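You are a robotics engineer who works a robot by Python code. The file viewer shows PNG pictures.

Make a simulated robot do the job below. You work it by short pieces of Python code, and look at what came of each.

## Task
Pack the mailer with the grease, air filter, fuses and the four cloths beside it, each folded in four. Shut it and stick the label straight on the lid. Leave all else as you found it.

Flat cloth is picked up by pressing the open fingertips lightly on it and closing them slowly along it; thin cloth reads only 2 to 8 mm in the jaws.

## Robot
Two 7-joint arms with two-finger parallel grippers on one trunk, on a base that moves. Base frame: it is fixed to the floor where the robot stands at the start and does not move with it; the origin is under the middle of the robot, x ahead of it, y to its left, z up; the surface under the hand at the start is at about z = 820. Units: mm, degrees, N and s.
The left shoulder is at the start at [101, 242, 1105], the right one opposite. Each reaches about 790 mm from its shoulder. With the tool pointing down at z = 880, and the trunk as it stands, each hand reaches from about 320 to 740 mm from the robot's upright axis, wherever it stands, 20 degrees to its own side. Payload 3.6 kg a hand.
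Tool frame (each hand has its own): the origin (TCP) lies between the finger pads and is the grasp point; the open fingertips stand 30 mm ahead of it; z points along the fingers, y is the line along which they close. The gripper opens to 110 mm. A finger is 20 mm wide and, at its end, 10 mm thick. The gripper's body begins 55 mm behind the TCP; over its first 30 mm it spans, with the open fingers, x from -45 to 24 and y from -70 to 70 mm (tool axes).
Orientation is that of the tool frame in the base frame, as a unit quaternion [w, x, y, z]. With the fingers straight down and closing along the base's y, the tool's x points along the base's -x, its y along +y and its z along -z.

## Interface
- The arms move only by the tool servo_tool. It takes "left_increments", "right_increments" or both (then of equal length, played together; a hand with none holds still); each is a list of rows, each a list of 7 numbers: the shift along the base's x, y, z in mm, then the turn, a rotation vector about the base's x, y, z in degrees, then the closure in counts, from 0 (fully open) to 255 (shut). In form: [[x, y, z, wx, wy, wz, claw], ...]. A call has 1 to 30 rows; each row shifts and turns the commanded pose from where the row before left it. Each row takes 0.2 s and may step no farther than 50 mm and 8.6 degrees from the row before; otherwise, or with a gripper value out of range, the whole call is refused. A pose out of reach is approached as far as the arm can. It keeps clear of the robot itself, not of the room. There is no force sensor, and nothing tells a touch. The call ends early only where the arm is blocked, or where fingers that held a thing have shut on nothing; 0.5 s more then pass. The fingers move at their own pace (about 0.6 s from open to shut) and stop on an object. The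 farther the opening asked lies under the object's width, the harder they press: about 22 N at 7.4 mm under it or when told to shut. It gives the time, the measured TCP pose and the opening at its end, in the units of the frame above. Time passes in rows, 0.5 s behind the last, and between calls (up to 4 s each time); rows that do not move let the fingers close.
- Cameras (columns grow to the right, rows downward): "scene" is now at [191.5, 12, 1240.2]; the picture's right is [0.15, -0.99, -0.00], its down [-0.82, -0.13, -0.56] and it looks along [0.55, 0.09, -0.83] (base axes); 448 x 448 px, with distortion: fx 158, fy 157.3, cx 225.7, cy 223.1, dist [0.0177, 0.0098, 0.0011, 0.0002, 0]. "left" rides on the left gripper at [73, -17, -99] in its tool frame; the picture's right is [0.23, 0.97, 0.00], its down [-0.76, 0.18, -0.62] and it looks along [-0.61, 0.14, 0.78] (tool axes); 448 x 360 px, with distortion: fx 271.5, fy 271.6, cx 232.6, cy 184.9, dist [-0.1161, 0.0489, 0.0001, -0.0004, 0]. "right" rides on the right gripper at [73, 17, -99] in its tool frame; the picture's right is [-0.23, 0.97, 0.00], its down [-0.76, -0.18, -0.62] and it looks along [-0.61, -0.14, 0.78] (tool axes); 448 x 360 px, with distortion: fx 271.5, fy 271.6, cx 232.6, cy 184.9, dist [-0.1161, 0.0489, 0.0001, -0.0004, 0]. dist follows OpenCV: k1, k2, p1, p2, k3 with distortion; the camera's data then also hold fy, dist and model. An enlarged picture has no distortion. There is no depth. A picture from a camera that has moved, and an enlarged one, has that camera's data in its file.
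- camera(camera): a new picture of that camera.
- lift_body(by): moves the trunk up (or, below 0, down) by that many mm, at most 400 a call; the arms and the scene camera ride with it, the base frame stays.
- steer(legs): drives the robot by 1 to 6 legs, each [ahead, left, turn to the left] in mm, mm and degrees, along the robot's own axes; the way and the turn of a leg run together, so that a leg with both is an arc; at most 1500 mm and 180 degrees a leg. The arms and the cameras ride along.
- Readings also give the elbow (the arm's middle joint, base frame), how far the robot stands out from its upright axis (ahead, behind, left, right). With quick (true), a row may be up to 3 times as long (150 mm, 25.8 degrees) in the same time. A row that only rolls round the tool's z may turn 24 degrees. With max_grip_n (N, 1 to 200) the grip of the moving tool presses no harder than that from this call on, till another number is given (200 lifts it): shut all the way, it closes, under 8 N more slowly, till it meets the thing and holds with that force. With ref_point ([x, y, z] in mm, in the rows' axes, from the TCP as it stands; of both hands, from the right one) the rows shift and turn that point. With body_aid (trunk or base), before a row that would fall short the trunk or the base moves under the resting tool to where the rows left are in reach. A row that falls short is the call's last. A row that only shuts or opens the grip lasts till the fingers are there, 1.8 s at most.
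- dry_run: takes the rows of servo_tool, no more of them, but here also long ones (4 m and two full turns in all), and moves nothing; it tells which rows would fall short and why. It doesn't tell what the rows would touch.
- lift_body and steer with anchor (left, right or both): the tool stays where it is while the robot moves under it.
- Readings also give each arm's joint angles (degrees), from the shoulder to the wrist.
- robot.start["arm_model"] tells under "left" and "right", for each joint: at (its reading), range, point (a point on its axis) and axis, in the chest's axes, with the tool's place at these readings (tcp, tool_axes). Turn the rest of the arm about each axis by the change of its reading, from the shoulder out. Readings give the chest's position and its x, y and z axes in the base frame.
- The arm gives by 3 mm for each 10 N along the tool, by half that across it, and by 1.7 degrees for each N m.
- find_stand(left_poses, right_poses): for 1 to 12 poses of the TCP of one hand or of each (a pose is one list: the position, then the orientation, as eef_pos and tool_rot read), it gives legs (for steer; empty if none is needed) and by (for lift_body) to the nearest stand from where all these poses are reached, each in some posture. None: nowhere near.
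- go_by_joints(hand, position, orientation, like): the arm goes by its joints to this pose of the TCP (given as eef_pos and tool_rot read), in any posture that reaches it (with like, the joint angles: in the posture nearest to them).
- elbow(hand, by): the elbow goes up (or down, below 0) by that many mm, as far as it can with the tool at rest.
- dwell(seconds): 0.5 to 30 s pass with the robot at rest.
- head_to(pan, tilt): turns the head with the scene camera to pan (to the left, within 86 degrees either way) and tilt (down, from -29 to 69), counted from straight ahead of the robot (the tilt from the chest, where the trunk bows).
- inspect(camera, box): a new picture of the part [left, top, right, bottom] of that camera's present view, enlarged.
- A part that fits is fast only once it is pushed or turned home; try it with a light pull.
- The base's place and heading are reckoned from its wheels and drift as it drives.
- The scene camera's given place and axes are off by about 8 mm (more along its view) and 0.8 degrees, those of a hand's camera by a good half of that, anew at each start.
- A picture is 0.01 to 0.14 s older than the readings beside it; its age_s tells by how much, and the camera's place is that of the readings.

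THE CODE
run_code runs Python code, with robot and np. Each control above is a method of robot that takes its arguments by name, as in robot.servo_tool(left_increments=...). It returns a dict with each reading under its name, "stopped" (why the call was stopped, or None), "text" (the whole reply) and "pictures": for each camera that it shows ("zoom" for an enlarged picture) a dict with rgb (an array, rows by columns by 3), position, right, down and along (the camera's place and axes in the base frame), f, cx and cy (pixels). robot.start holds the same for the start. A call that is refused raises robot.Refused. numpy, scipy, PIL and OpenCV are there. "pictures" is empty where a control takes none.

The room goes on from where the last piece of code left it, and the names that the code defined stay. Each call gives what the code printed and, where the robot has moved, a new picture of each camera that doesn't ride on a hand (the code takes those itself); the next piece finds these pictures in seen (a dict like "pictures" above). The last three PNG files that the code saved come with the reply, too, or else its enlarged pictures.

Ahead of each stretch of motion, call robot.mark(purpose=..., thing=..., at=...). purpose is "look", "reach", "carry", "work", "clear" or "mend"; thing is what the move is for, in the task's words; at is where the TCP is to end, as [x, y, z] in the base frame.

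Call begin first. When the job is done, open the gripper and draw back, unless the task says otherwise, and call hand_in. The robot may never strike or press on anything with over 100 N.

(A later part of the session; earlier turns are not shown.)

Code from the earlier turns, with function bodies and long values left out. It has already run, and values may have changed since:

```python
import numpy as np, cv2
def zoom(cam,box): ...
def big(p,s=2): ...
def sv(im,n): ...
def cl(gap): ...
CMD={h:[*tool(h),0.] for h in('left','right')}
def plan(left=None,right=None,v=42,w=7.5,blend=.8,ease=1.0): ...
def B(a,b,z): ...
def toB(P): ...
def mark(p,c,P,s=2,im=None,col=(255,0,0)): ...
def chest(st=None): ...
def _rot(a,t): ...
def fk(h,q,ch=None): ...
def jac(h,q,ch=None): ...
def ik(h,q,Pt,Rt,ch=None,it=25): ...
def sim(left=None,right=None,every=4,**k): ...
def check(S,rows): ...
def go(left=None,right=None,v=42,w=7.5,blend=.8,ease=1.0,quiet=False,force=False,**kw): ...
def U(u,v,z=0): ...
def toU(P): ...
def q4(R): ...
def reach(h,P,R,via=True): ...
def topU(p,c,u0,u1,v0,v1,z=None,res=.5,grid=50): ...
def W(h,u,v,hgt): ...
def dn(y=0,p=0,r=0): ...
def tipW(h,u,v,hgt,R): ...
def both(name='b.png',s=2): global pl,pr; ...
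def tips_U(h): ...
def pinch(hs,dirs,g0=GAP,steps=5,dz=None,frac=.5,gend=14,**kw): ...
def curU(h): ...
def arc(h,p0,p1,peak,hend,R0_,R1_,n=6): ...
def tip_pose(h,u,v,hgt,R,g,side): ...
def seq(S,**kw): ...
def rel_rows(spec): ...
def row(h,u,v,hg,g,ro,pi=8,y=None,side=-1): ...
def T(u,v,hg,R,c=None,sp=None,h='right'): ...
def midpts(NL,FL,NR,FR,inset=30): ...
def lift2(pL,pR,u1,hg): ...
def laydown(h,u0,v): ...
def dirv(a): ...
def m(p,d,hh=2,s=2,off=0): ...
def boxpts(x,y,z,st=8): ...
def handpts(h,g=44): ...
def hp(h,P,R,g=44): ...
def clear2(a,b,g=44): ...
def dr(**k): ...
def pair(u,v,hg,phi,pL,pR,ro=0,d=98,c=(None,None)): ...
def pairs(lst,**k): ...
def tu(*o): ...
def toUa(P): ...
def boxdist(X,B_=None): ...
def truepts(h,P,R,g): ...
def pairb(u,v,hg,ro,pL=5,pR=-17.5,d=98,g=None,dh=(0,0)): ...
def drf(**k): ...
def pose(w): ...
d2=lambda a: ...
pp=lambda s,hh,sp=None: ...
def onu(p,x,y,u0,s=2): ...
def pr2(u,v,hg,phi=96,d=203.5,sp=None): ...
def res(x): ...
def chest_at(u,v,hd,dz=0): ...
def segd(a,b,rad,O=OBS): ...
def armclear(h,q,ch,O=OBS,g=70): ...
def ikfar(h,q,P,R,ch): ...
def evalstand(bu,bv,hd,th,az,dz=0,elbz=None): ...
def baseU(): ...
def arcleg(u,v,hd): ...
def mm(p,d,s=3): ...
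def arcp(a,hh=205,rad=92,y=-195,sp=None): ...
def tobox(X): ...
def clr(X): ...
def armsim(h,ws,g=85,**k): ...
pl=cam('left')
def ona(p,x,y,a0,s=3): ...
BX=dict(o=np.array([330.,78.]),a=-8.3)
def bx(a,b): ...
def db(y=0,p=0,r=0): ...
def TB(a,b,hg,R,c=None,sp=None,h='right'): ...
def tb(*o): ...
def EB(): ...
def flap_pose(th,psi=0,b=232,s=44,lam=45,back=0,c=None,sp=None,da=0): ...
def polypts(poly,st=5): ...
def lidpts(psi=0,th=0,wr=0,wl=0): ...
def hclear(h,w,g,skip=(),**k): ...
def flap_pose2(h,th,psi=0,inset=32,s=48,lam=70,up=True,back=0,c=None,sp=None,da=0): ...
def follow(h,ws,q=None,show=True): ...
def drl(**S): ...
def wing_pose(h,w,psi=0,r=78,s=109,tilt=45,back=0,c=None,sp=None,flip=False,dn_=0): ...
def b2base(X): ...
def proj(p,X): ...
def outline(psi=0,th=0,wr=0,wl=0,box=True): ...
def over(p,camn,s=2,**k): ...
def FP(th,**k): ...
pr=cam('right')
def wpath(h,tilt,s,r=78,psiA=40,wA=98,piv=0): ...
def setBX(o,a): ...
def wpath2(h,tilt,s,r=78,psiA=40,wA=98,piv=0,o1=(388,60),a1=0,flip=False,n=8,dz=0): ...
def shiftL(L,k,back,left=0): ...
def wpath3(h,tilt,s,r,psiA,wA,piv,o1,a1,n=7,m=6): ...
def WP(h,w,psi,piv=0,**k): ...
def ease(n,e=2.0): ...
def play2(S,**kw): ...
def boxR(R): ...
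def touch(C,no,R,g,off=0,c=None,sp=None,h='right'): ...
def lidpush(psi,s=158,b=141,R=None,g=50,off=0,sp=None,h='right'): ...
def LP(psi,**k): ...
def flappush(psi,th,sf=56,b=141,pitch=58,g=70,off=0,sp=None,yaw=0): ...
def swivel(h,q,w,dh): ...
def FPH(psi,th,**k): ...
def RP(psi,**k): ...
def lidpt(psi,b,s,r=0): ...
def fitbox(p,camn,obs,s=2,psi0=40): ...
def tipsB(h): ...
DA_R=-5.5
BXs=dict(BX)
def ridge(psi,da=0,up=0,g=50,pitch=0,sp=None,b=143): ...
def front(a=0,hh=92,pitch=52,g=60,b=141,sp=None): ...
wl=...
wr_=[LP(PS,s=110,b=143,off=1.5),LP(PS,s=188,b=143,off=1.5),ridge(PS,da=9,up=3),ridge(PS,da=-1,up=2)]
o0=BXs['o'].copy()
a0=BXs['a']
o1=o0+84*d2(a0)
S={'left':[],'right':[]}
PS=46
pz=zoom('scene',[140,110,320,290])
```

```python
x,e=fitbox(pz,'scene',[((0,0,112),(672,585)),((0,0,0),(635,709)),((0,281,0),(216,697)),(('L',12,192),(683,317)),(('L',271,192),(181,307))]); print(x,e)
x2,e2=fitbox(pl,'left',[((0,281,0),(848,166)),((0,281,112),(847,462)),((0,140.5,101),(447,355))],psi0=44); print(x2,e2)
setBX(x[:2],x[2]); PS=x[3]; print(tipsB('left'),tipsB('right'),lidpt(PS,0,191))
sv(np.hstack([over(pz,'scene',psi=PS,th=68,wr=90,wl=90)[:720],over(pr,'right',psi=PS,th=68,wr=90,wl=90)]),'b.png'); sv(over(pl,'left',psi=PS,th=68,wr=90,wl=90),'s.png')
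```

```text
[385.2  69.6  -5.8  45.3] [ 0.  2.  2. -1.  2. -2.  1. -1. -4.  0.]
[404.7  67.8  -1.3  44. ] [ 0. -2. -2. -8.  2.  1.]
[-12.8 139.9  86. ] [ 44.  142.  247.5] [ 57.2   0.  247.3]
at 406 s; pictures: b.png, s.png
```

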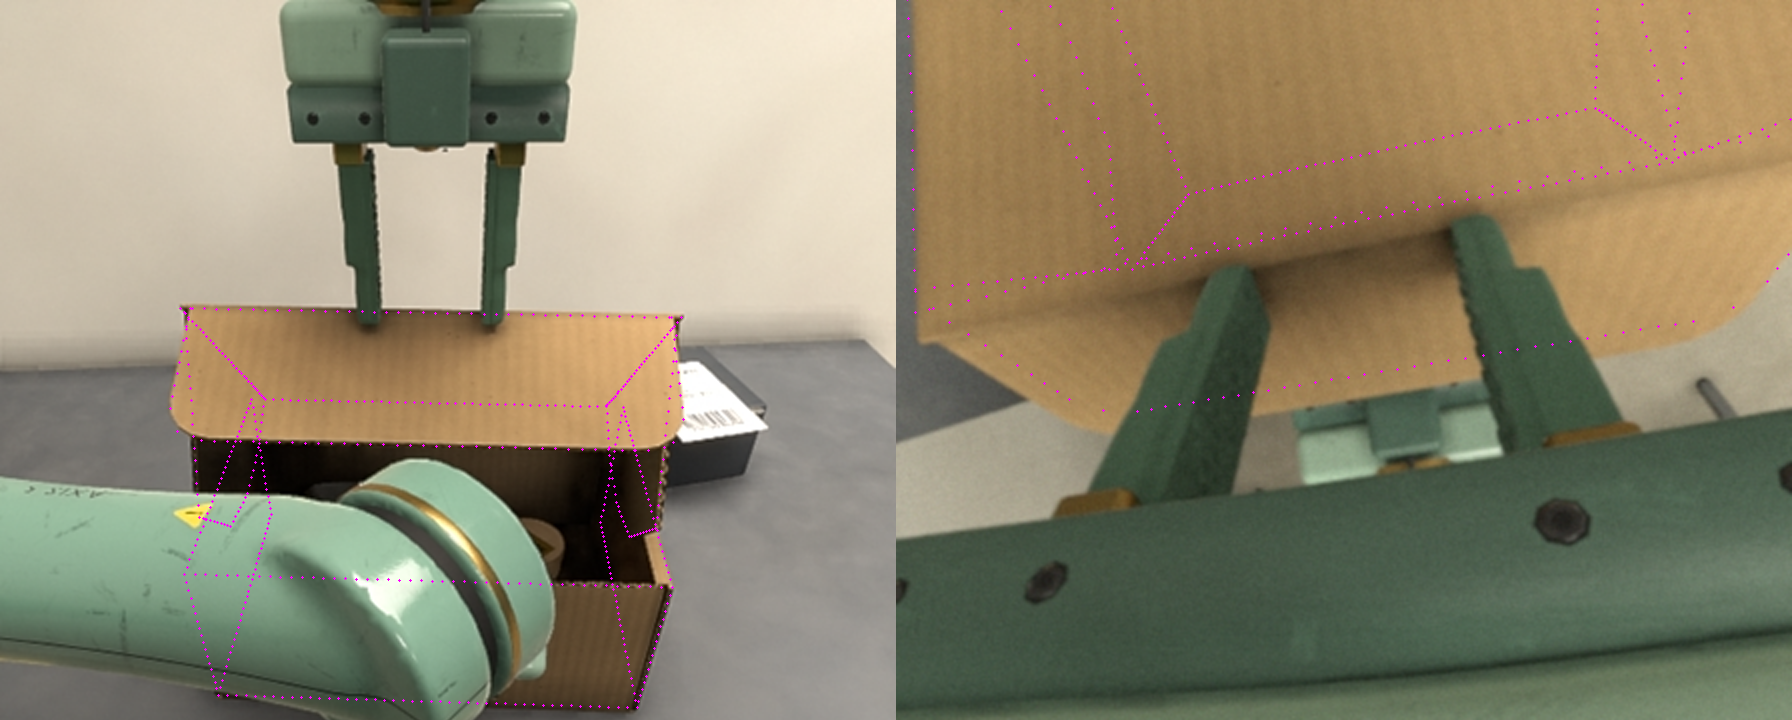

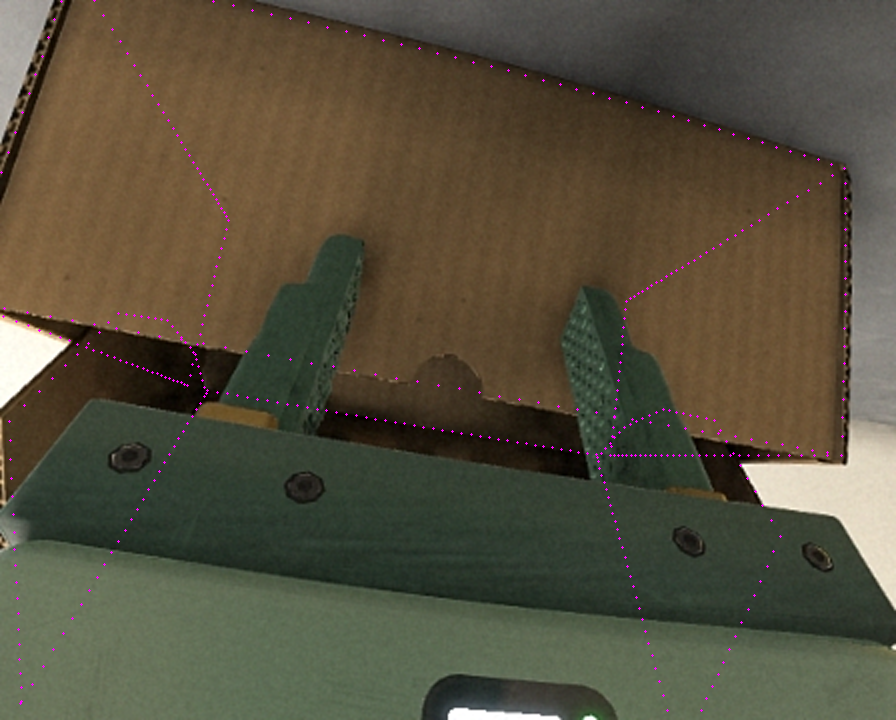

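```python
DA_L=-5
def FPH(psi,th,**k):
    k.setdefault('pitch',50); k.setdefault('g',60); w=flappush(psi,th,**k); return (w[0]+DA_L*EB()[0],)+w[1:]
wl=[TB(-55,141,112,db(0,42),cl(60),h='left'),TB(-68,141,170,db(0,46),cl(60),h='left'),TB(-55,141,196,db(0,50),cl(60),h='left')]
Sl,rows=plan(left=wl,v=20,w=7); Sl=Sl['left']; n=len(Sl); print(n)
fs=[0,0]+list(ease(n-2)); ps=[46+14*f for f in fs]
Sr=[ridge(p_,da=-6.3+5.3*min(1,f*1.5),b=142) for p_,f in zip(ps,fs)]
print(np.linalg.norm(Sr[0][0]-CMD['right'][0]))
cs=[min(hclear('left',w,60,psi=p_,th=68,wr=90,wl=90).values()) for w,p_ in zip(Sl,ps)]; print(cs,[int(clear2(a,b,60)) for a,b in zip(Sl,Sr)])
F=follow('left',Sl); print([f[0] for f in F],[int(f[2][2]) for f in F])
assert min(cs[2:])>=14
robot.mark(purpose='work',thing='mailer lid: press it down by its ridge',at=[float(x) for x in Sr[-1][0]])
r=play2({'left':Sl,'right':Sr}); PS=59.5
both(); pz=zoom('scene',[140,110,320,290]); sv(np.hstack([over(pz,'scene',psi=PS,th=68,wr=90,wl=90)[:720],over(pr,'right',psi=PS,th=68,wr=90,wl=90)]),'b.png'); sv(over(pl,'left',psi=PS,th=68,wr=90,wl=90),'s.png')
```

```text
8
0.21083963264933825
[11, 28, 44, 57, 41, 26, 35, 39] [102, 110, 116, 115, 111, 89, 66, 59]
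[0, 0, 0, 0, 0, 0, 0, 0] [236, 248, 263, 282, 301, 319, 331, 333]
t=408.1 stopped=None
 left: [ 366.4  133.4 1030.6] err [-0.1  0.8 -0.7] rot err [-0.   0.2 -0.1] gap 60.4 elbow [404.0, 414.0, 1153.2] q [111.7, 11.7, -86.7, 126.1, 103.0, -135.4, 156.4]
 right: [ 456.7   97.5 1066.1] err [-0.1 -0.1  1.8] rot err [-0.1 -0.3  0.1] gap 49.6 elbow [213.1, -60.9, 1255.9] q [133.8, 3.7, -111.2, 66.7, -87.7, 104.7, 24.9]
 base [-69.7, 276.3, -18.0] chest [7.3, 253.6, 1109.0] out [660.0, 320.0, 340.0, 310.0]
at 408 s; pictures: scene, b.png, s.png
```

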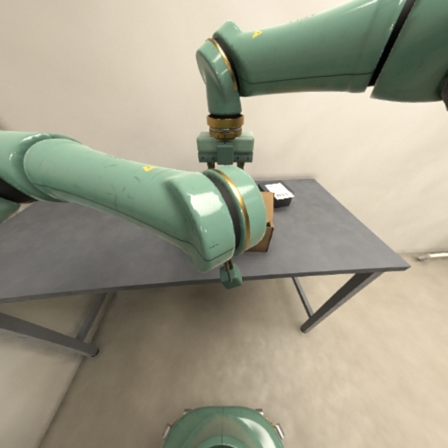

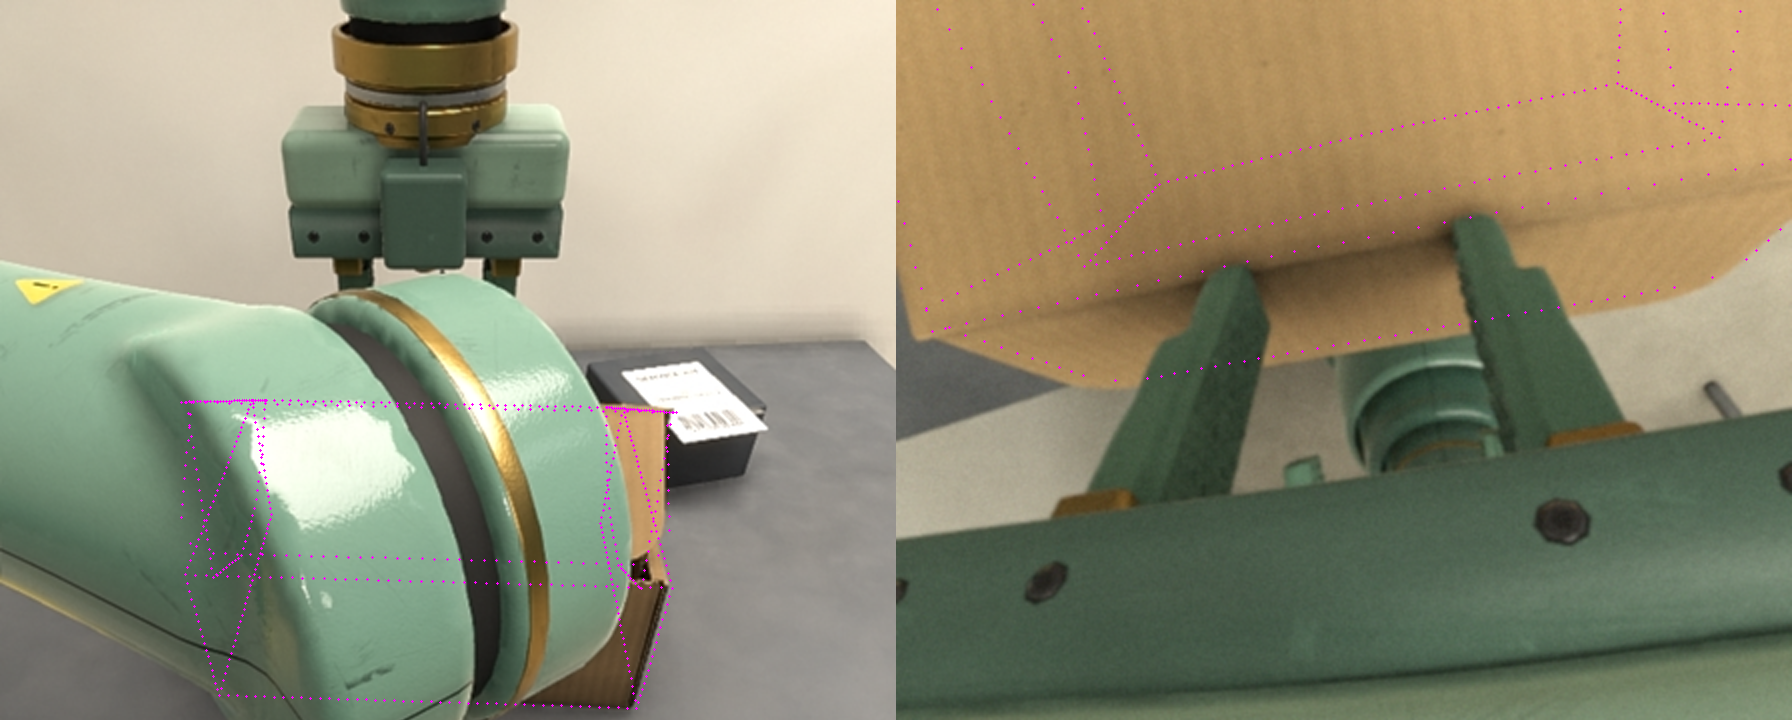

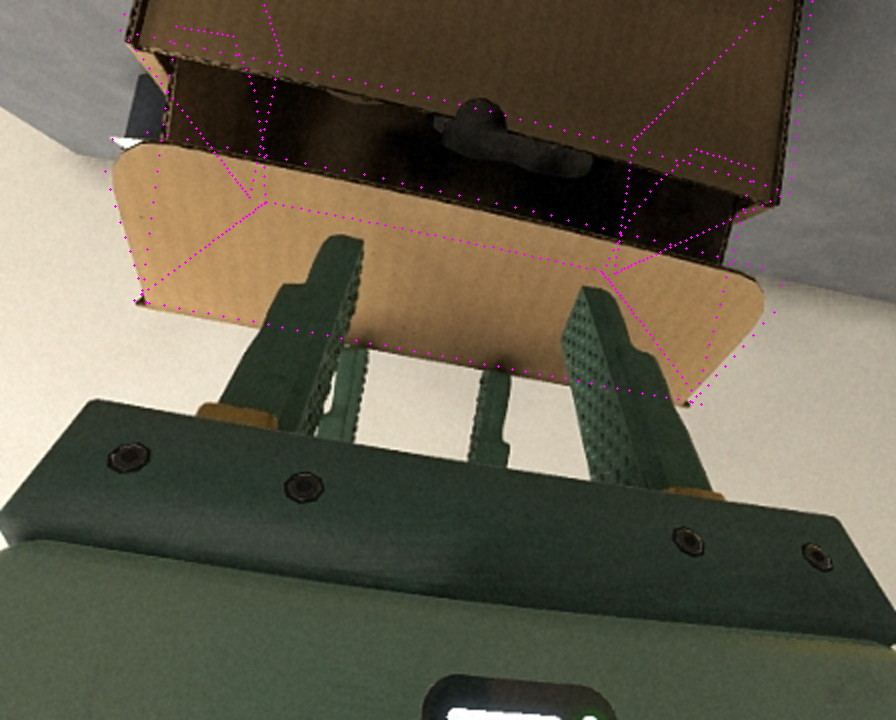

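```python
setBX(BX['o']+3.5*d2(BX['a']),BX['a']); print(tipsB('right'),lidpt(60,0,191))
Sl,rows=plan(left=[FPH(60,68,sf=54,off=6)]+[FPH(60+1.5*(t-68)/42,t,sf=54-3*(t-68)/42) for t in (72,80,90,100,110)],v=14,w=7,blend=.5); Sl=Sl['left']; n=len(Sl); print(n)
Sr=[ridge(60,da=-4,up=2,b=142),ridge(60,da=1,up=2.5,b=142),ridge(60,da=3,up=1,b=142)]+[ridge(60+1.5*f,da=3,b=142) for f in np.linspace(0,1,n-3)]
print([int(clear2(a,b,60)) for a,b in zip(Sl,Sr)],hclear('left',Sl[-1],60,psi=61.5,th=110,wr=90,wl=90)); F=follow('left',Sl); print([f[0] for f in F],[int(f[2][2]) for f in F])
robot.mark(purpose='work',thing='tuck flap: push it in behind the front wall',at=[float(x) for x in Sl[-1][0]])
r=play2({'left':Sl,'right':Sr}); PS=61
both(); pz=zoom('scene',[200,160,320,280]); sv(np.hstack([over(pz,'scene',psi=PS,th=110,wr=90,wl=90)[100:820],over(pr,'right',psi=PS,th=110,wr=90,wl=90)]),'b.png'); sv(over(pl,'left',psi=PS,th=110,wr=90,wl=90),'s.png')
```

```text
[ 17.6 142.  210.3] [ 27.6   0.  208.5]
8
[56, 48, 39, 35, 43, 50, 45, 42] {'lid': 46, 'flap': 6, 'wr': 88, 'wl': 89, 'wall': 27}
[0, 0, 0, 0, 0, 0, 0, 0] [329, 316, 303, 290, 279, 267, 258, 255]
t=410.1 stopped=None
 left: [426.4 111.6 981.8] err [-0.1  0.9 -0.5] rot err [ 0.2  0.1 -0.1] gap 60.4 elbow [407.9, 423.9, 1076.0] q [97.3, 13.6, -84.5, 116.1, 81.8, -127.2, 136.8]
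 right: [ 461.5   95.3 1061. ] err [-0.  -0.5  1.1] rot err [-0.2 -0.2 -0. ] gap 49.5 elbow [216.1, -58.9, 1252.1] q [133.1, 3.2, -111.7, 65.5, -87.9, 104.7, 24.2]
 base [-69.7, 276.3, -18.1] chest [7.7, 253.2, 1108.6] out [660.0, 320.0, 350.0, 310.0]
at 410 s; pictures: scene, b.png, s.png
```

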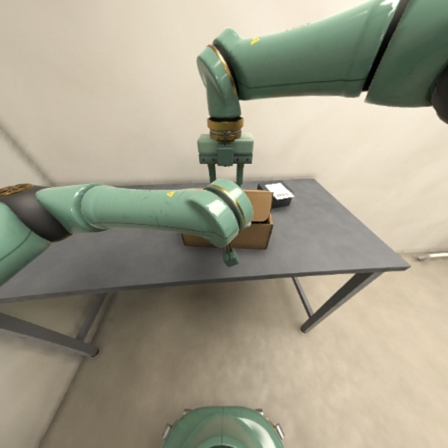

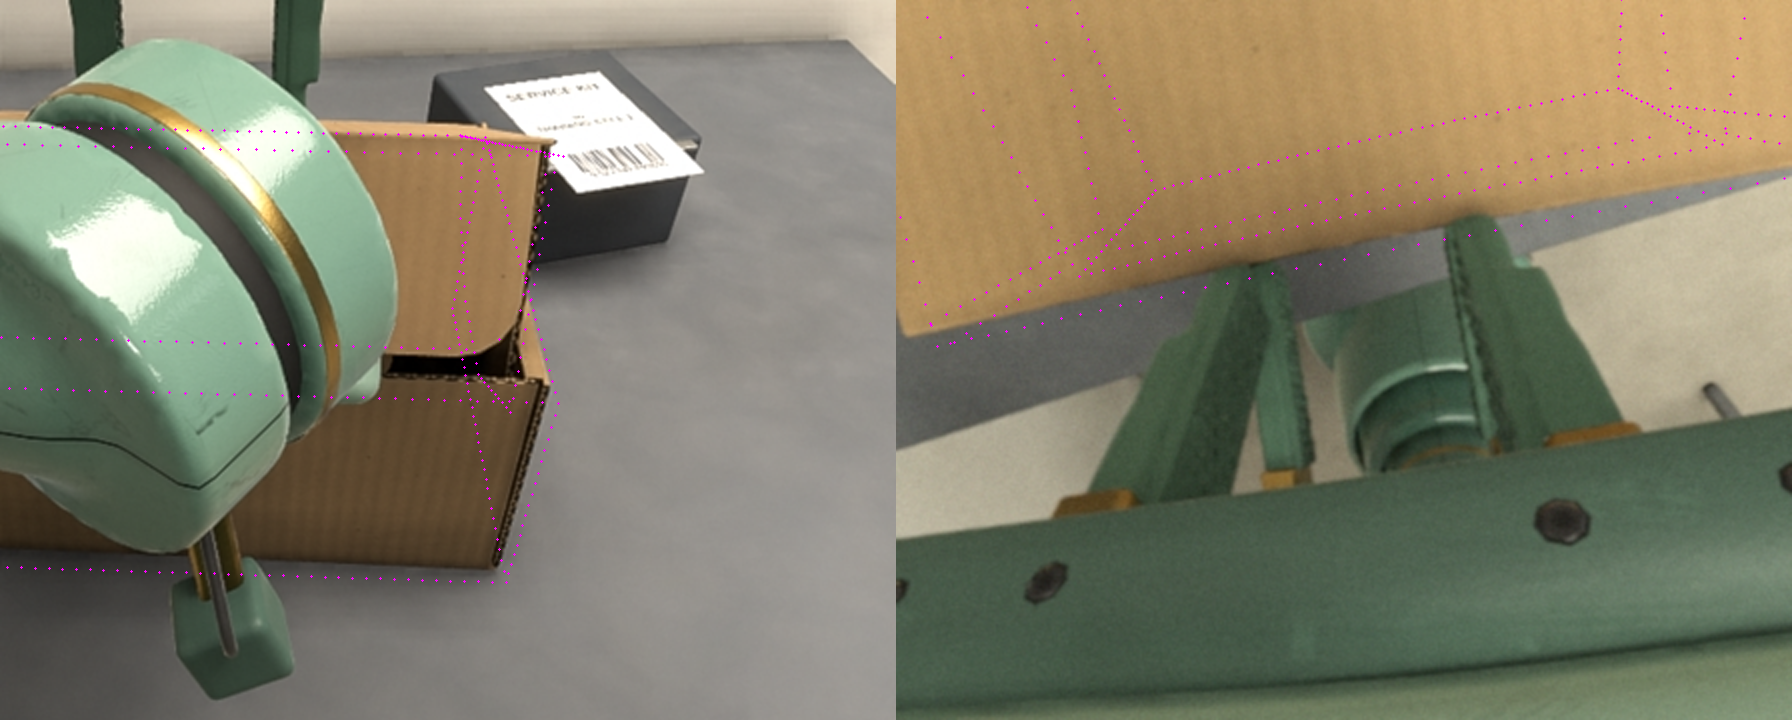

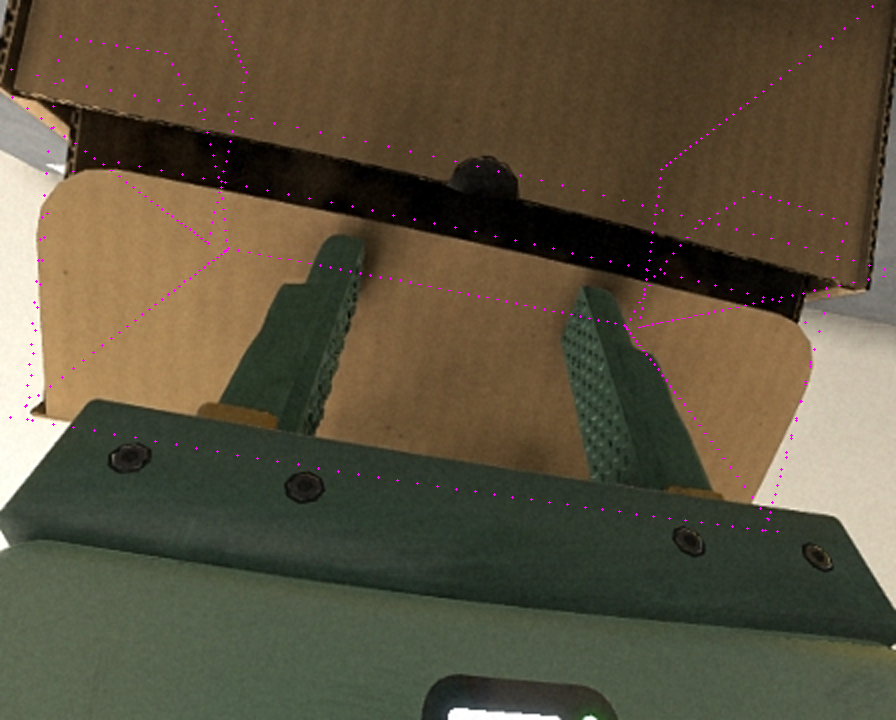

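```python
x,e=fitbox(pz,'scene',[((0,0,112),(548,480)),((0,0,0),(498,668)),(('L',12,192),(554,243))],psi0=61); print(x,e)
x2,e2=fitbox(pl,'left',[((0,0,112),(10,93)),((0,281,112),(868,290)),((0,140.5,101),(485,157)),(('L',12,192),(31,413))],psi0=61); print(x2,e2)
print(BX)
keep=dict(BX); setBX(keep['o']+12*d2(keep['a']),keep['a'])
sv(np.hstack([over(pz,'scene',psi=62,th=95,wr=90,wl=90)[100:820],over(pl,'left',psi=62,th=95,wr=90,wl=90)]),'b.png')
print(tipsB('left'),tipsB('right'))
```

```text
[399.2  70.2  -4.7  61.2] [ 0.  4. -0. -4. -0. -0.]
[403.8  68.6  -5.7  61.4] [-4. -2. -4. -9.  3. -4.  8. -1.]
{'o': array([388.7,  69.2]), 'a': -5.8}
[ -6.7 141.  147. ] [ 10.6 142.  205.9]
at 410 s; pictures: b.png
```

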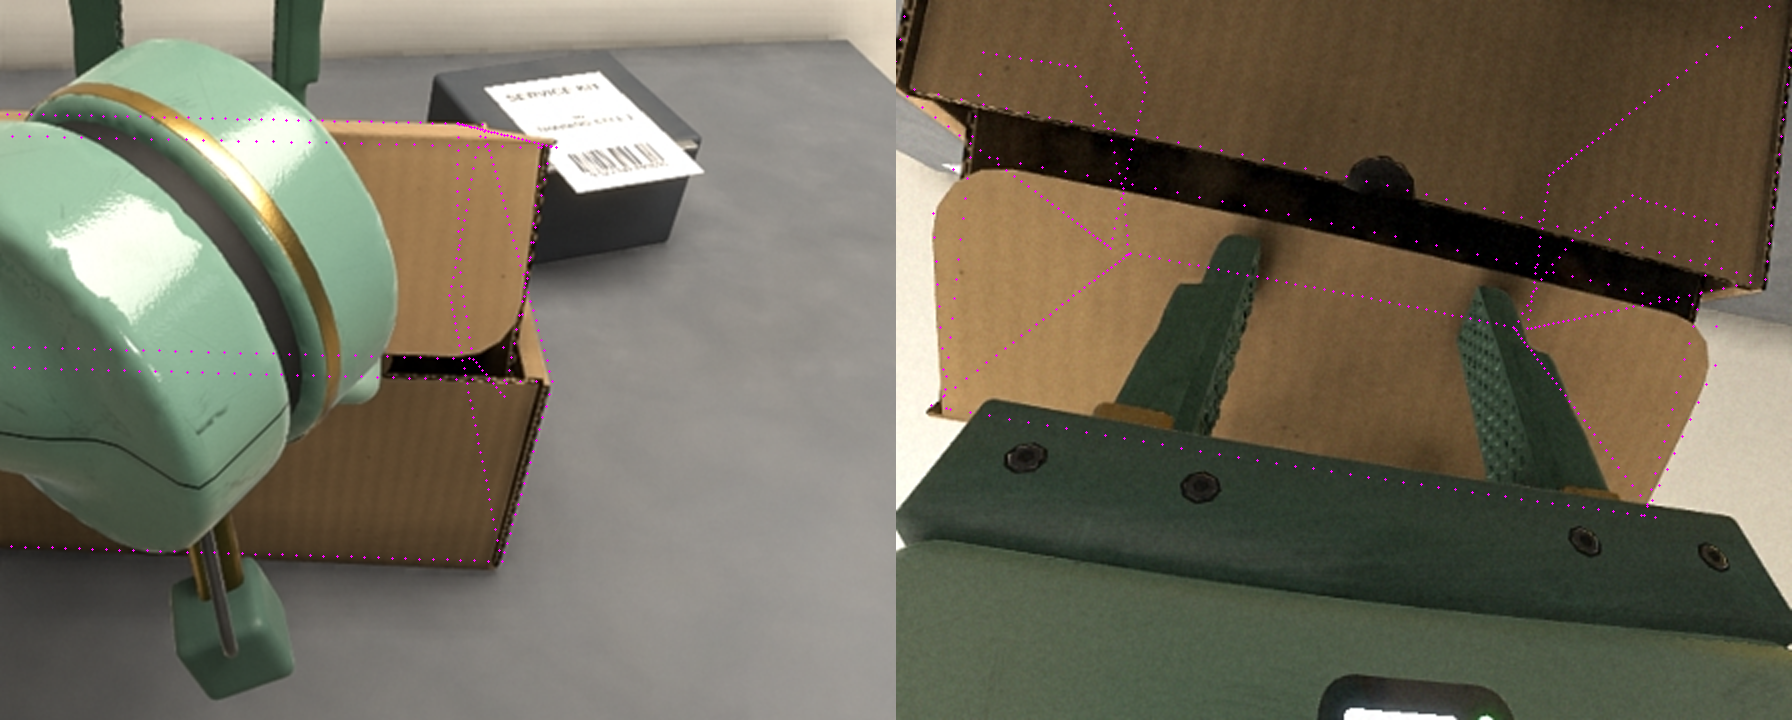

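```python
PS=61
def RP(psi,s=115,**k): return LP(psi,R=db(-180,-16),s=s,b=142,**k)
cur=CMD['right']; wr_=[(cur[0]+[0,0,1.5],cur[1],cur[2]),ridge(61,da=-4,up=3,b=142),ridge(61,da=12,up=3,b=142),RP(61,s=125,off=2.5),RP(61,s=115,off=0)]
Sr,_r=plan(right=wr_,v=22,w=7,blend=.4); Sr=Sr['right']; Sr=[[cur[0],cur[1],cur[2]]]+Sr; n=len(Sr); print(n)
Sl=[FPH(61,86,sf=52),FPH(61,74,sf=55),FPH(61,68,sf=61,off=2),FPH(61,68,sf=66,off=2)]; Sl+=[Sl[-1]]*(n-4)
print(np.linalg.norm(Sl[0][0]-CMD['left'][0]),follow('right',Sr)[-1],hclear('right',Sr[-1],50,psi=61,th=70,wr=90,wl=90))
robot.mark(purpose='mend',thing='mailer lid: brace it against the push on the flap',at=[float(x) for x in Sr[-1][0]])
r=play2({'left':Sl,'right':Sr})
both(); pz=zoom('scene',[200,160,320,280]); sv(np.hstack([over(pz,'scene',psi=PS,th=70,wr=90,wl=90)[100:820],over(pl,'left',psi=PS,th=70,wr=90,wl=90)]),'b.png'); sv(over(pr,'right',psi=PS,th=70,wr=90,wl=90),'s.png')
```

```text
7
11.794209870636939 (0, array([ 128.,    1., -114.,   60.,  -96.,   89.,   30.]), array([237.,   6., 404.])) {'lid': 2, 'flap': 42, 'wr': 86, 'wl': 86, 'wall': 101}
t=412.1 stopped=None
 left: [ 408.2  118.1 1008.6] err [ 0.6  0.5 -0.4] rot err [ 0.1  0.1 -0.1] gap 60.4 elbow [408.9, 421.1, 1104.0] q [102.5, 13.1, -84.2, 119.3, 90.5, -131.6, 143.3]
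 right: [ 533.4   69.4 1026.5] err [-0.8  0.   1.1] rot err [-0.1 -0.1  0.1] gap 49.4 elbow [230.9, -53.0, 1224.2] q [127.9, 1.2, -113.9, 60.5, -96.7, 89.0, 30.3]
 base [-69.7, 276.3, -18.1] chest [7.6, 253.3, 1108.6] out [700.0, 320.0, 350.0, 300.0]
at 412 s; pictures: scene, b.png, s.png
```

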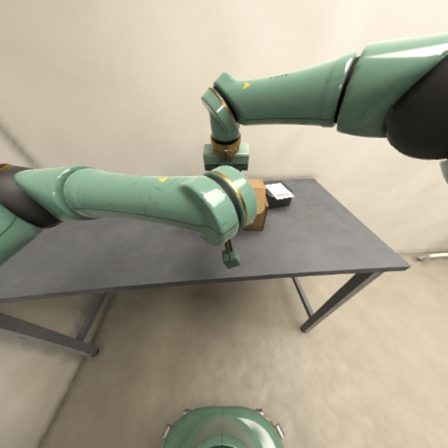

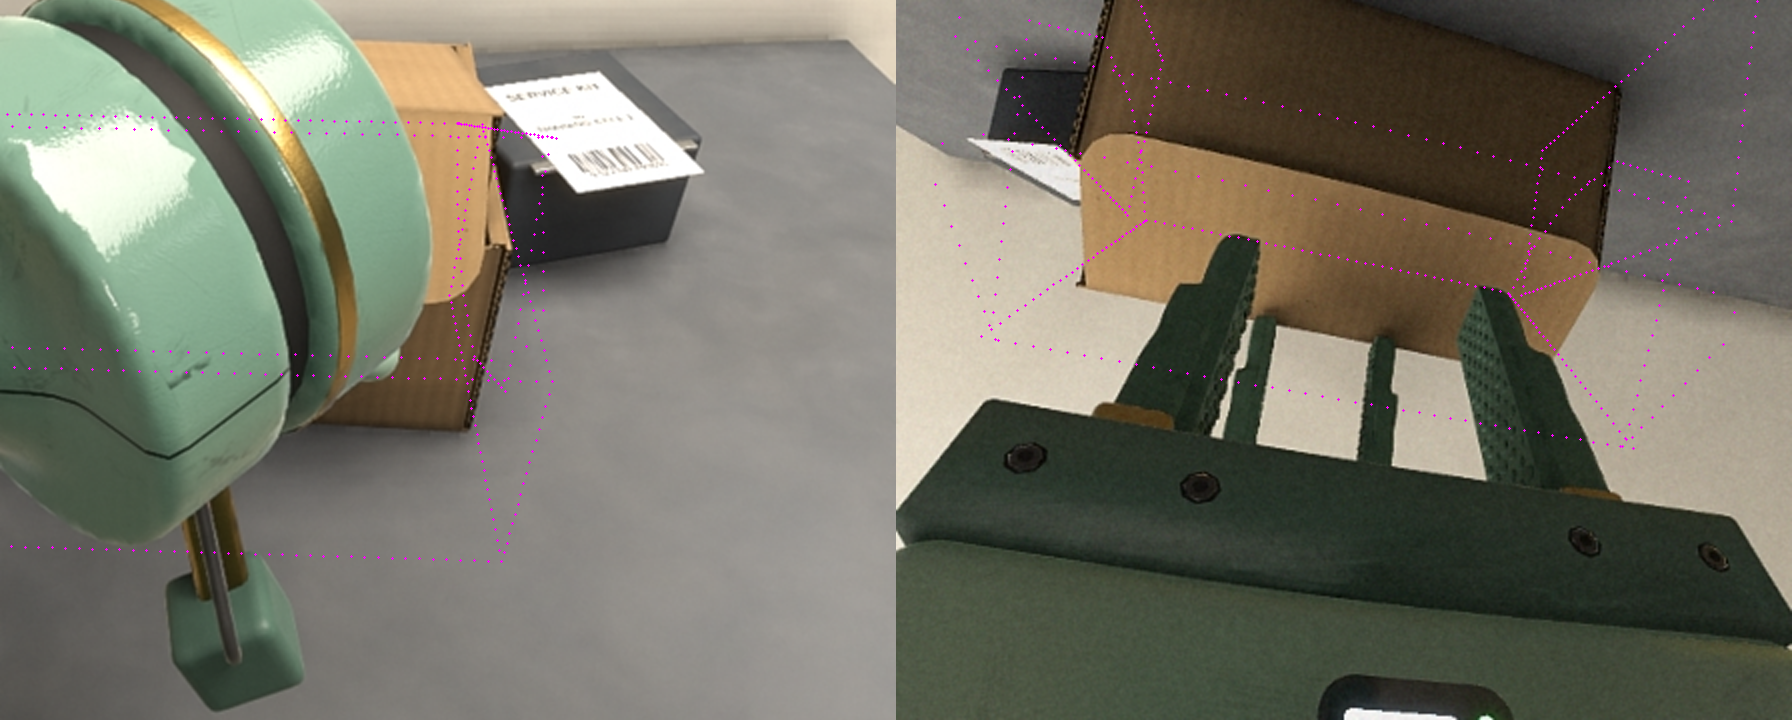

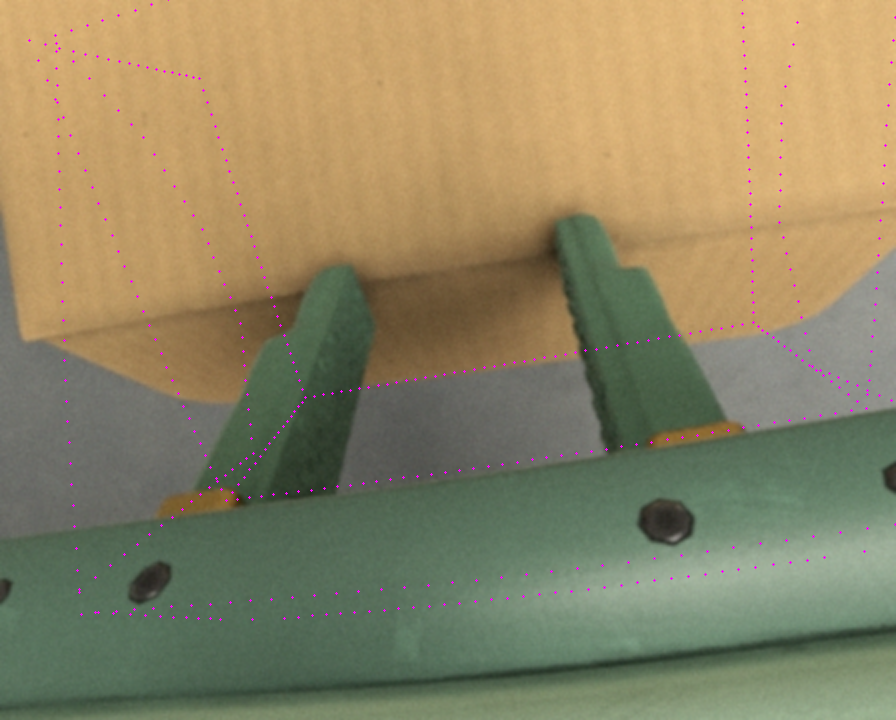

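```python
keep=dict(BX); setBX(keep['o']+100*d2(keep['a']),keep['a'])
x,e=fitbox(pz,'scene',[((0,0,112),(510,346)),((0,0,0),(472,529)),(('L',12,192),(503,215)),((194,0,112),(472,146))],psi0=72); print(x,e)
x2,e2=fitbox(pl,'left',[((0,281,0),(1622-896,90)),(('L',12,192),(1077-896,286)),((0,0,112),(1070-896,152))],psi0=72); print(x2,e2)
setBX(x[:2],x[2]); PS=x[3]
print(tipsB('left'),tipsB('right'),lidpt(PS,0,191),'back right corner',bx(194,0))
zs=zoom('scene',[235,165,305,235])
sv(np.hstack([over(pz,'scene',psi=PS,th=68,wr=90,wl=90)[100:820],over(pl,'left',psi=PS,th=68,wr=90,wl=90)]),'b.png'); sv(np.hstack([over(pr,'right',psi=PS,th=68,wr=90,wl=90),big(zs,2)[:720]]),'s.png')
```

```text
[487.2  61.9  -8.6  71.8] [ 0.  3. -2. -3.  2.  0. -0. -1.]
[486.4  63.2  -8.7  71.3] [-2. -2.  0.  0.  2. -2.]
[-120.1  132.6  173.7] [  2.7 139.7 172.5] [ 11.6   0.  172.7] back right corner [679.   32.9]
at 412 s; pictures: b.png, s.png
```

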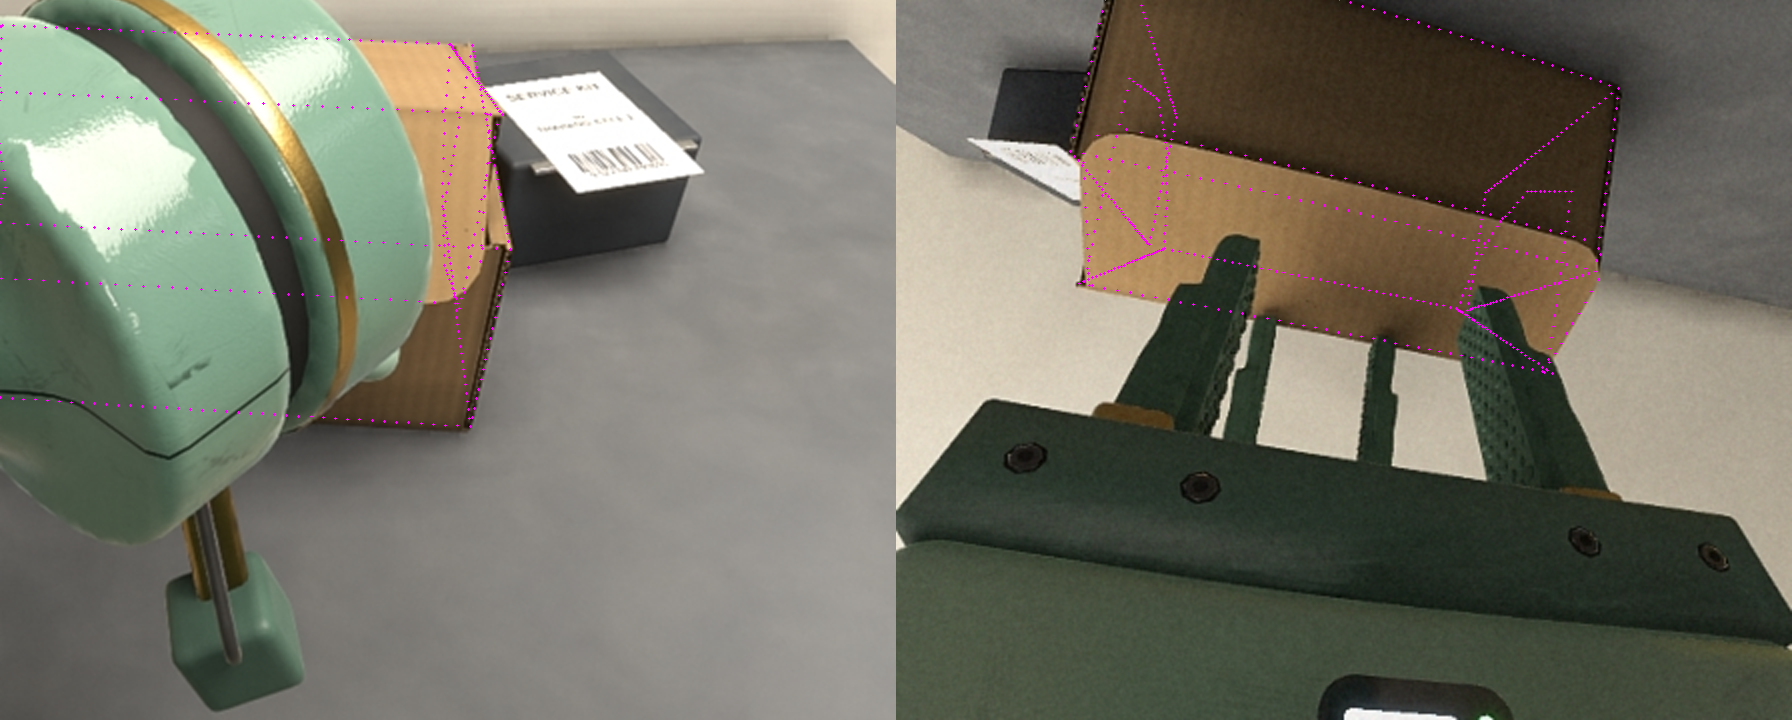

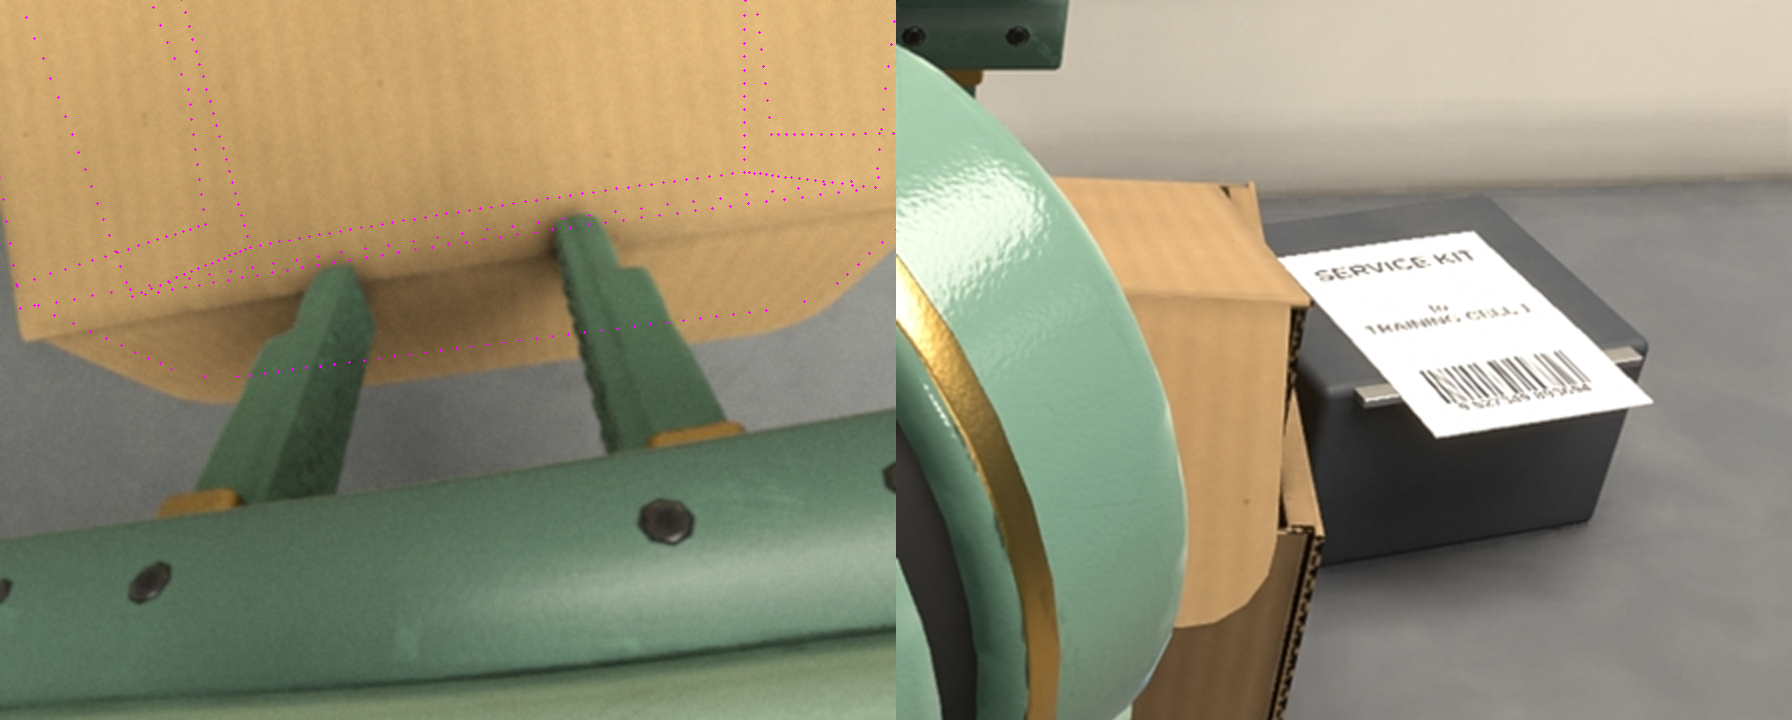

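```python
cur=CMD['right']; w=(cur[0]+np.array([0,0,14])+4.5*EB()[0],cur[1],cur[2])
robot.mark(purpose='mend',thing='mailer lid: let it come up again',at=[float(x) for x in w[0]])
r=go(right=[w],v=6)
both(); pz=zoom('scene',[200,160,320,280])
sv(np.hstack([over(pz,'scene',psi=PS,th=68,wr=90,wl=90)[100:820],over(pl,'left',psi=PS,th=68,wr=90,wl=90)]),'b.png')
```

```text
t=413.3 stopped=None
 left: [ 407.8  118.2 1008.1] err [ 0.2  0.6 -0.9] rot err [ 0.1  0.1 -0.1] gap 60.4 elbow [408.9, 421.1, 1104.0] q [102.6, 13.1, -84.3, 119.4, 90.6, -131.7, 143.5]
 right: [ 538.    67.3 1039.7] err [-0.4 -0.3  0.3] rot err [0.  0.  0.1] gap 49.5 elbow [230.9, -48.0, 1228.0] q [128.5, 0.2, -113.8, 57.3, -95.9, 90.8, 27.2]
 base [-69.7, 276.3, -18.1] chest [7.9, 253.4, 1108.4] out [710.0, 320.0, 350.0, 300.0]
at 413 s; pictures: scene, b.png
```

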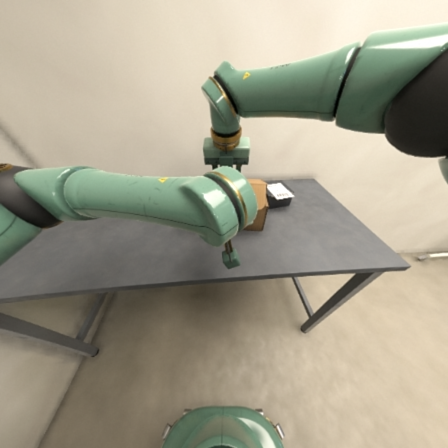

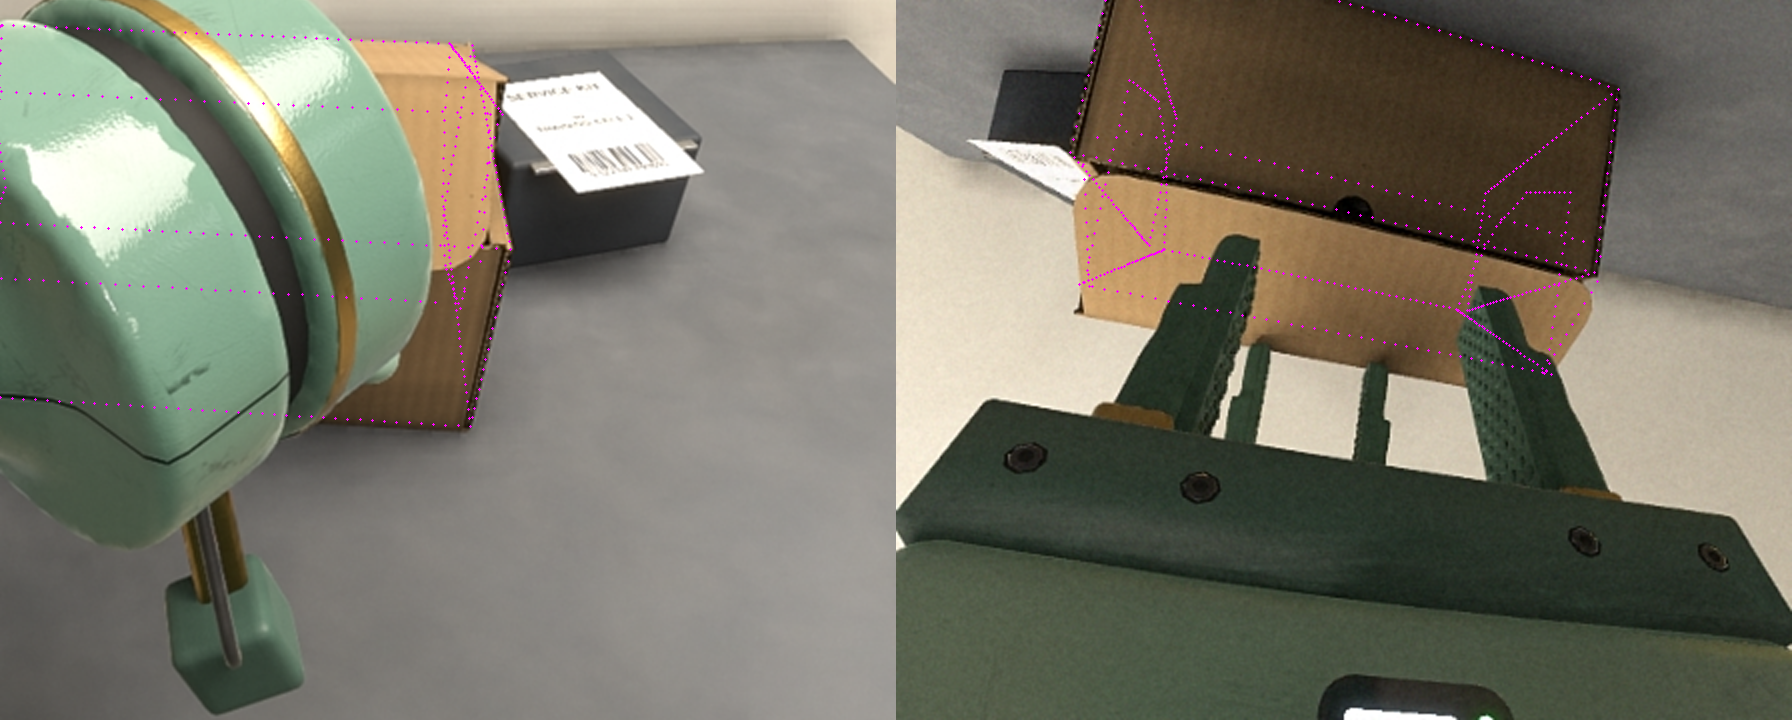

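```python
def edgeR(a,hh,pitch,b=141,g=50,sp=None):
    "right hand with the robot-side edge of its fingertips at (a,hh)"
    t=np.radians(-pitch); return TB(a+9*np.cos(t)+DA_R,b,hh+9*np.sin(t),db(-180,pitch),cl(g),sp)
def rd(psi): X=lidpt(psi,0,191); return X[0],X[2]+1.8
wr_=[edgeR(rd(58)[0]-9,rd(58)[1]-2,-20),edgeR(rd(50)[0]-1,rd(50)[1]+1,-26),edgeR(rd(50)[0]+12,rd(50)[1]+4,-30)]
S,rows=plan(right=wr_,v=14,blend=.4); print(follow('right',S['right'])[-1])
robot.mark(purpose='mend',thing='mailer lid: get the fingertips behind its ridge',at=[float(x) for x in wr_[-1][0]])
r=go(right=wr_,v=14,blend=.4); PS=48
both(); pz=zoom('scene',[200,140,320,260])
sv(np.hstack([over(pz,'scene',psi=PS,th=68,wr=90,wl=90)[100:820],over(pl,'left',psi=PS,th=68,wr=90,wl=90)]),'b.png'); sv(over(pr,'right',psi=PS,th=68,wr=90,wl=90),'s.png')
```

```text
(0, array([ 131.,   -3., -115.,   49., -101.,   86.,   29.]), array([229.,  31., 421.]))
t=415.1 stopped=None
 left: [ 407.9  118.3 1008.1] err [ 0.3  0.7 -0.9] rot err [ 0.1  0.1 -0.1] gap 60.4 elbow [408.9, 421.1, 1104.0] q [102.6, 13.1, -84.3, 119.4, 90.6, -131.7, 143.5]
 right: [ 582.3   50.9 1096.9] err [-0.1 -0.1  0.8] rot err [ 0.1 -0.1  0. ] gap 49.5 elbow [229.1, -27.0, 1240.0] q [131.4, -3.2, -114.7, 49.1, -100.9, 85.7, 29.6]
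 base [-69.7, 276.3, -18.1] chest [7.9, 253.5, 1108.4] out [720.0, 320.0, 350.0, 300.0]
at 415 s; pictures: scene, b.png, s.png
```

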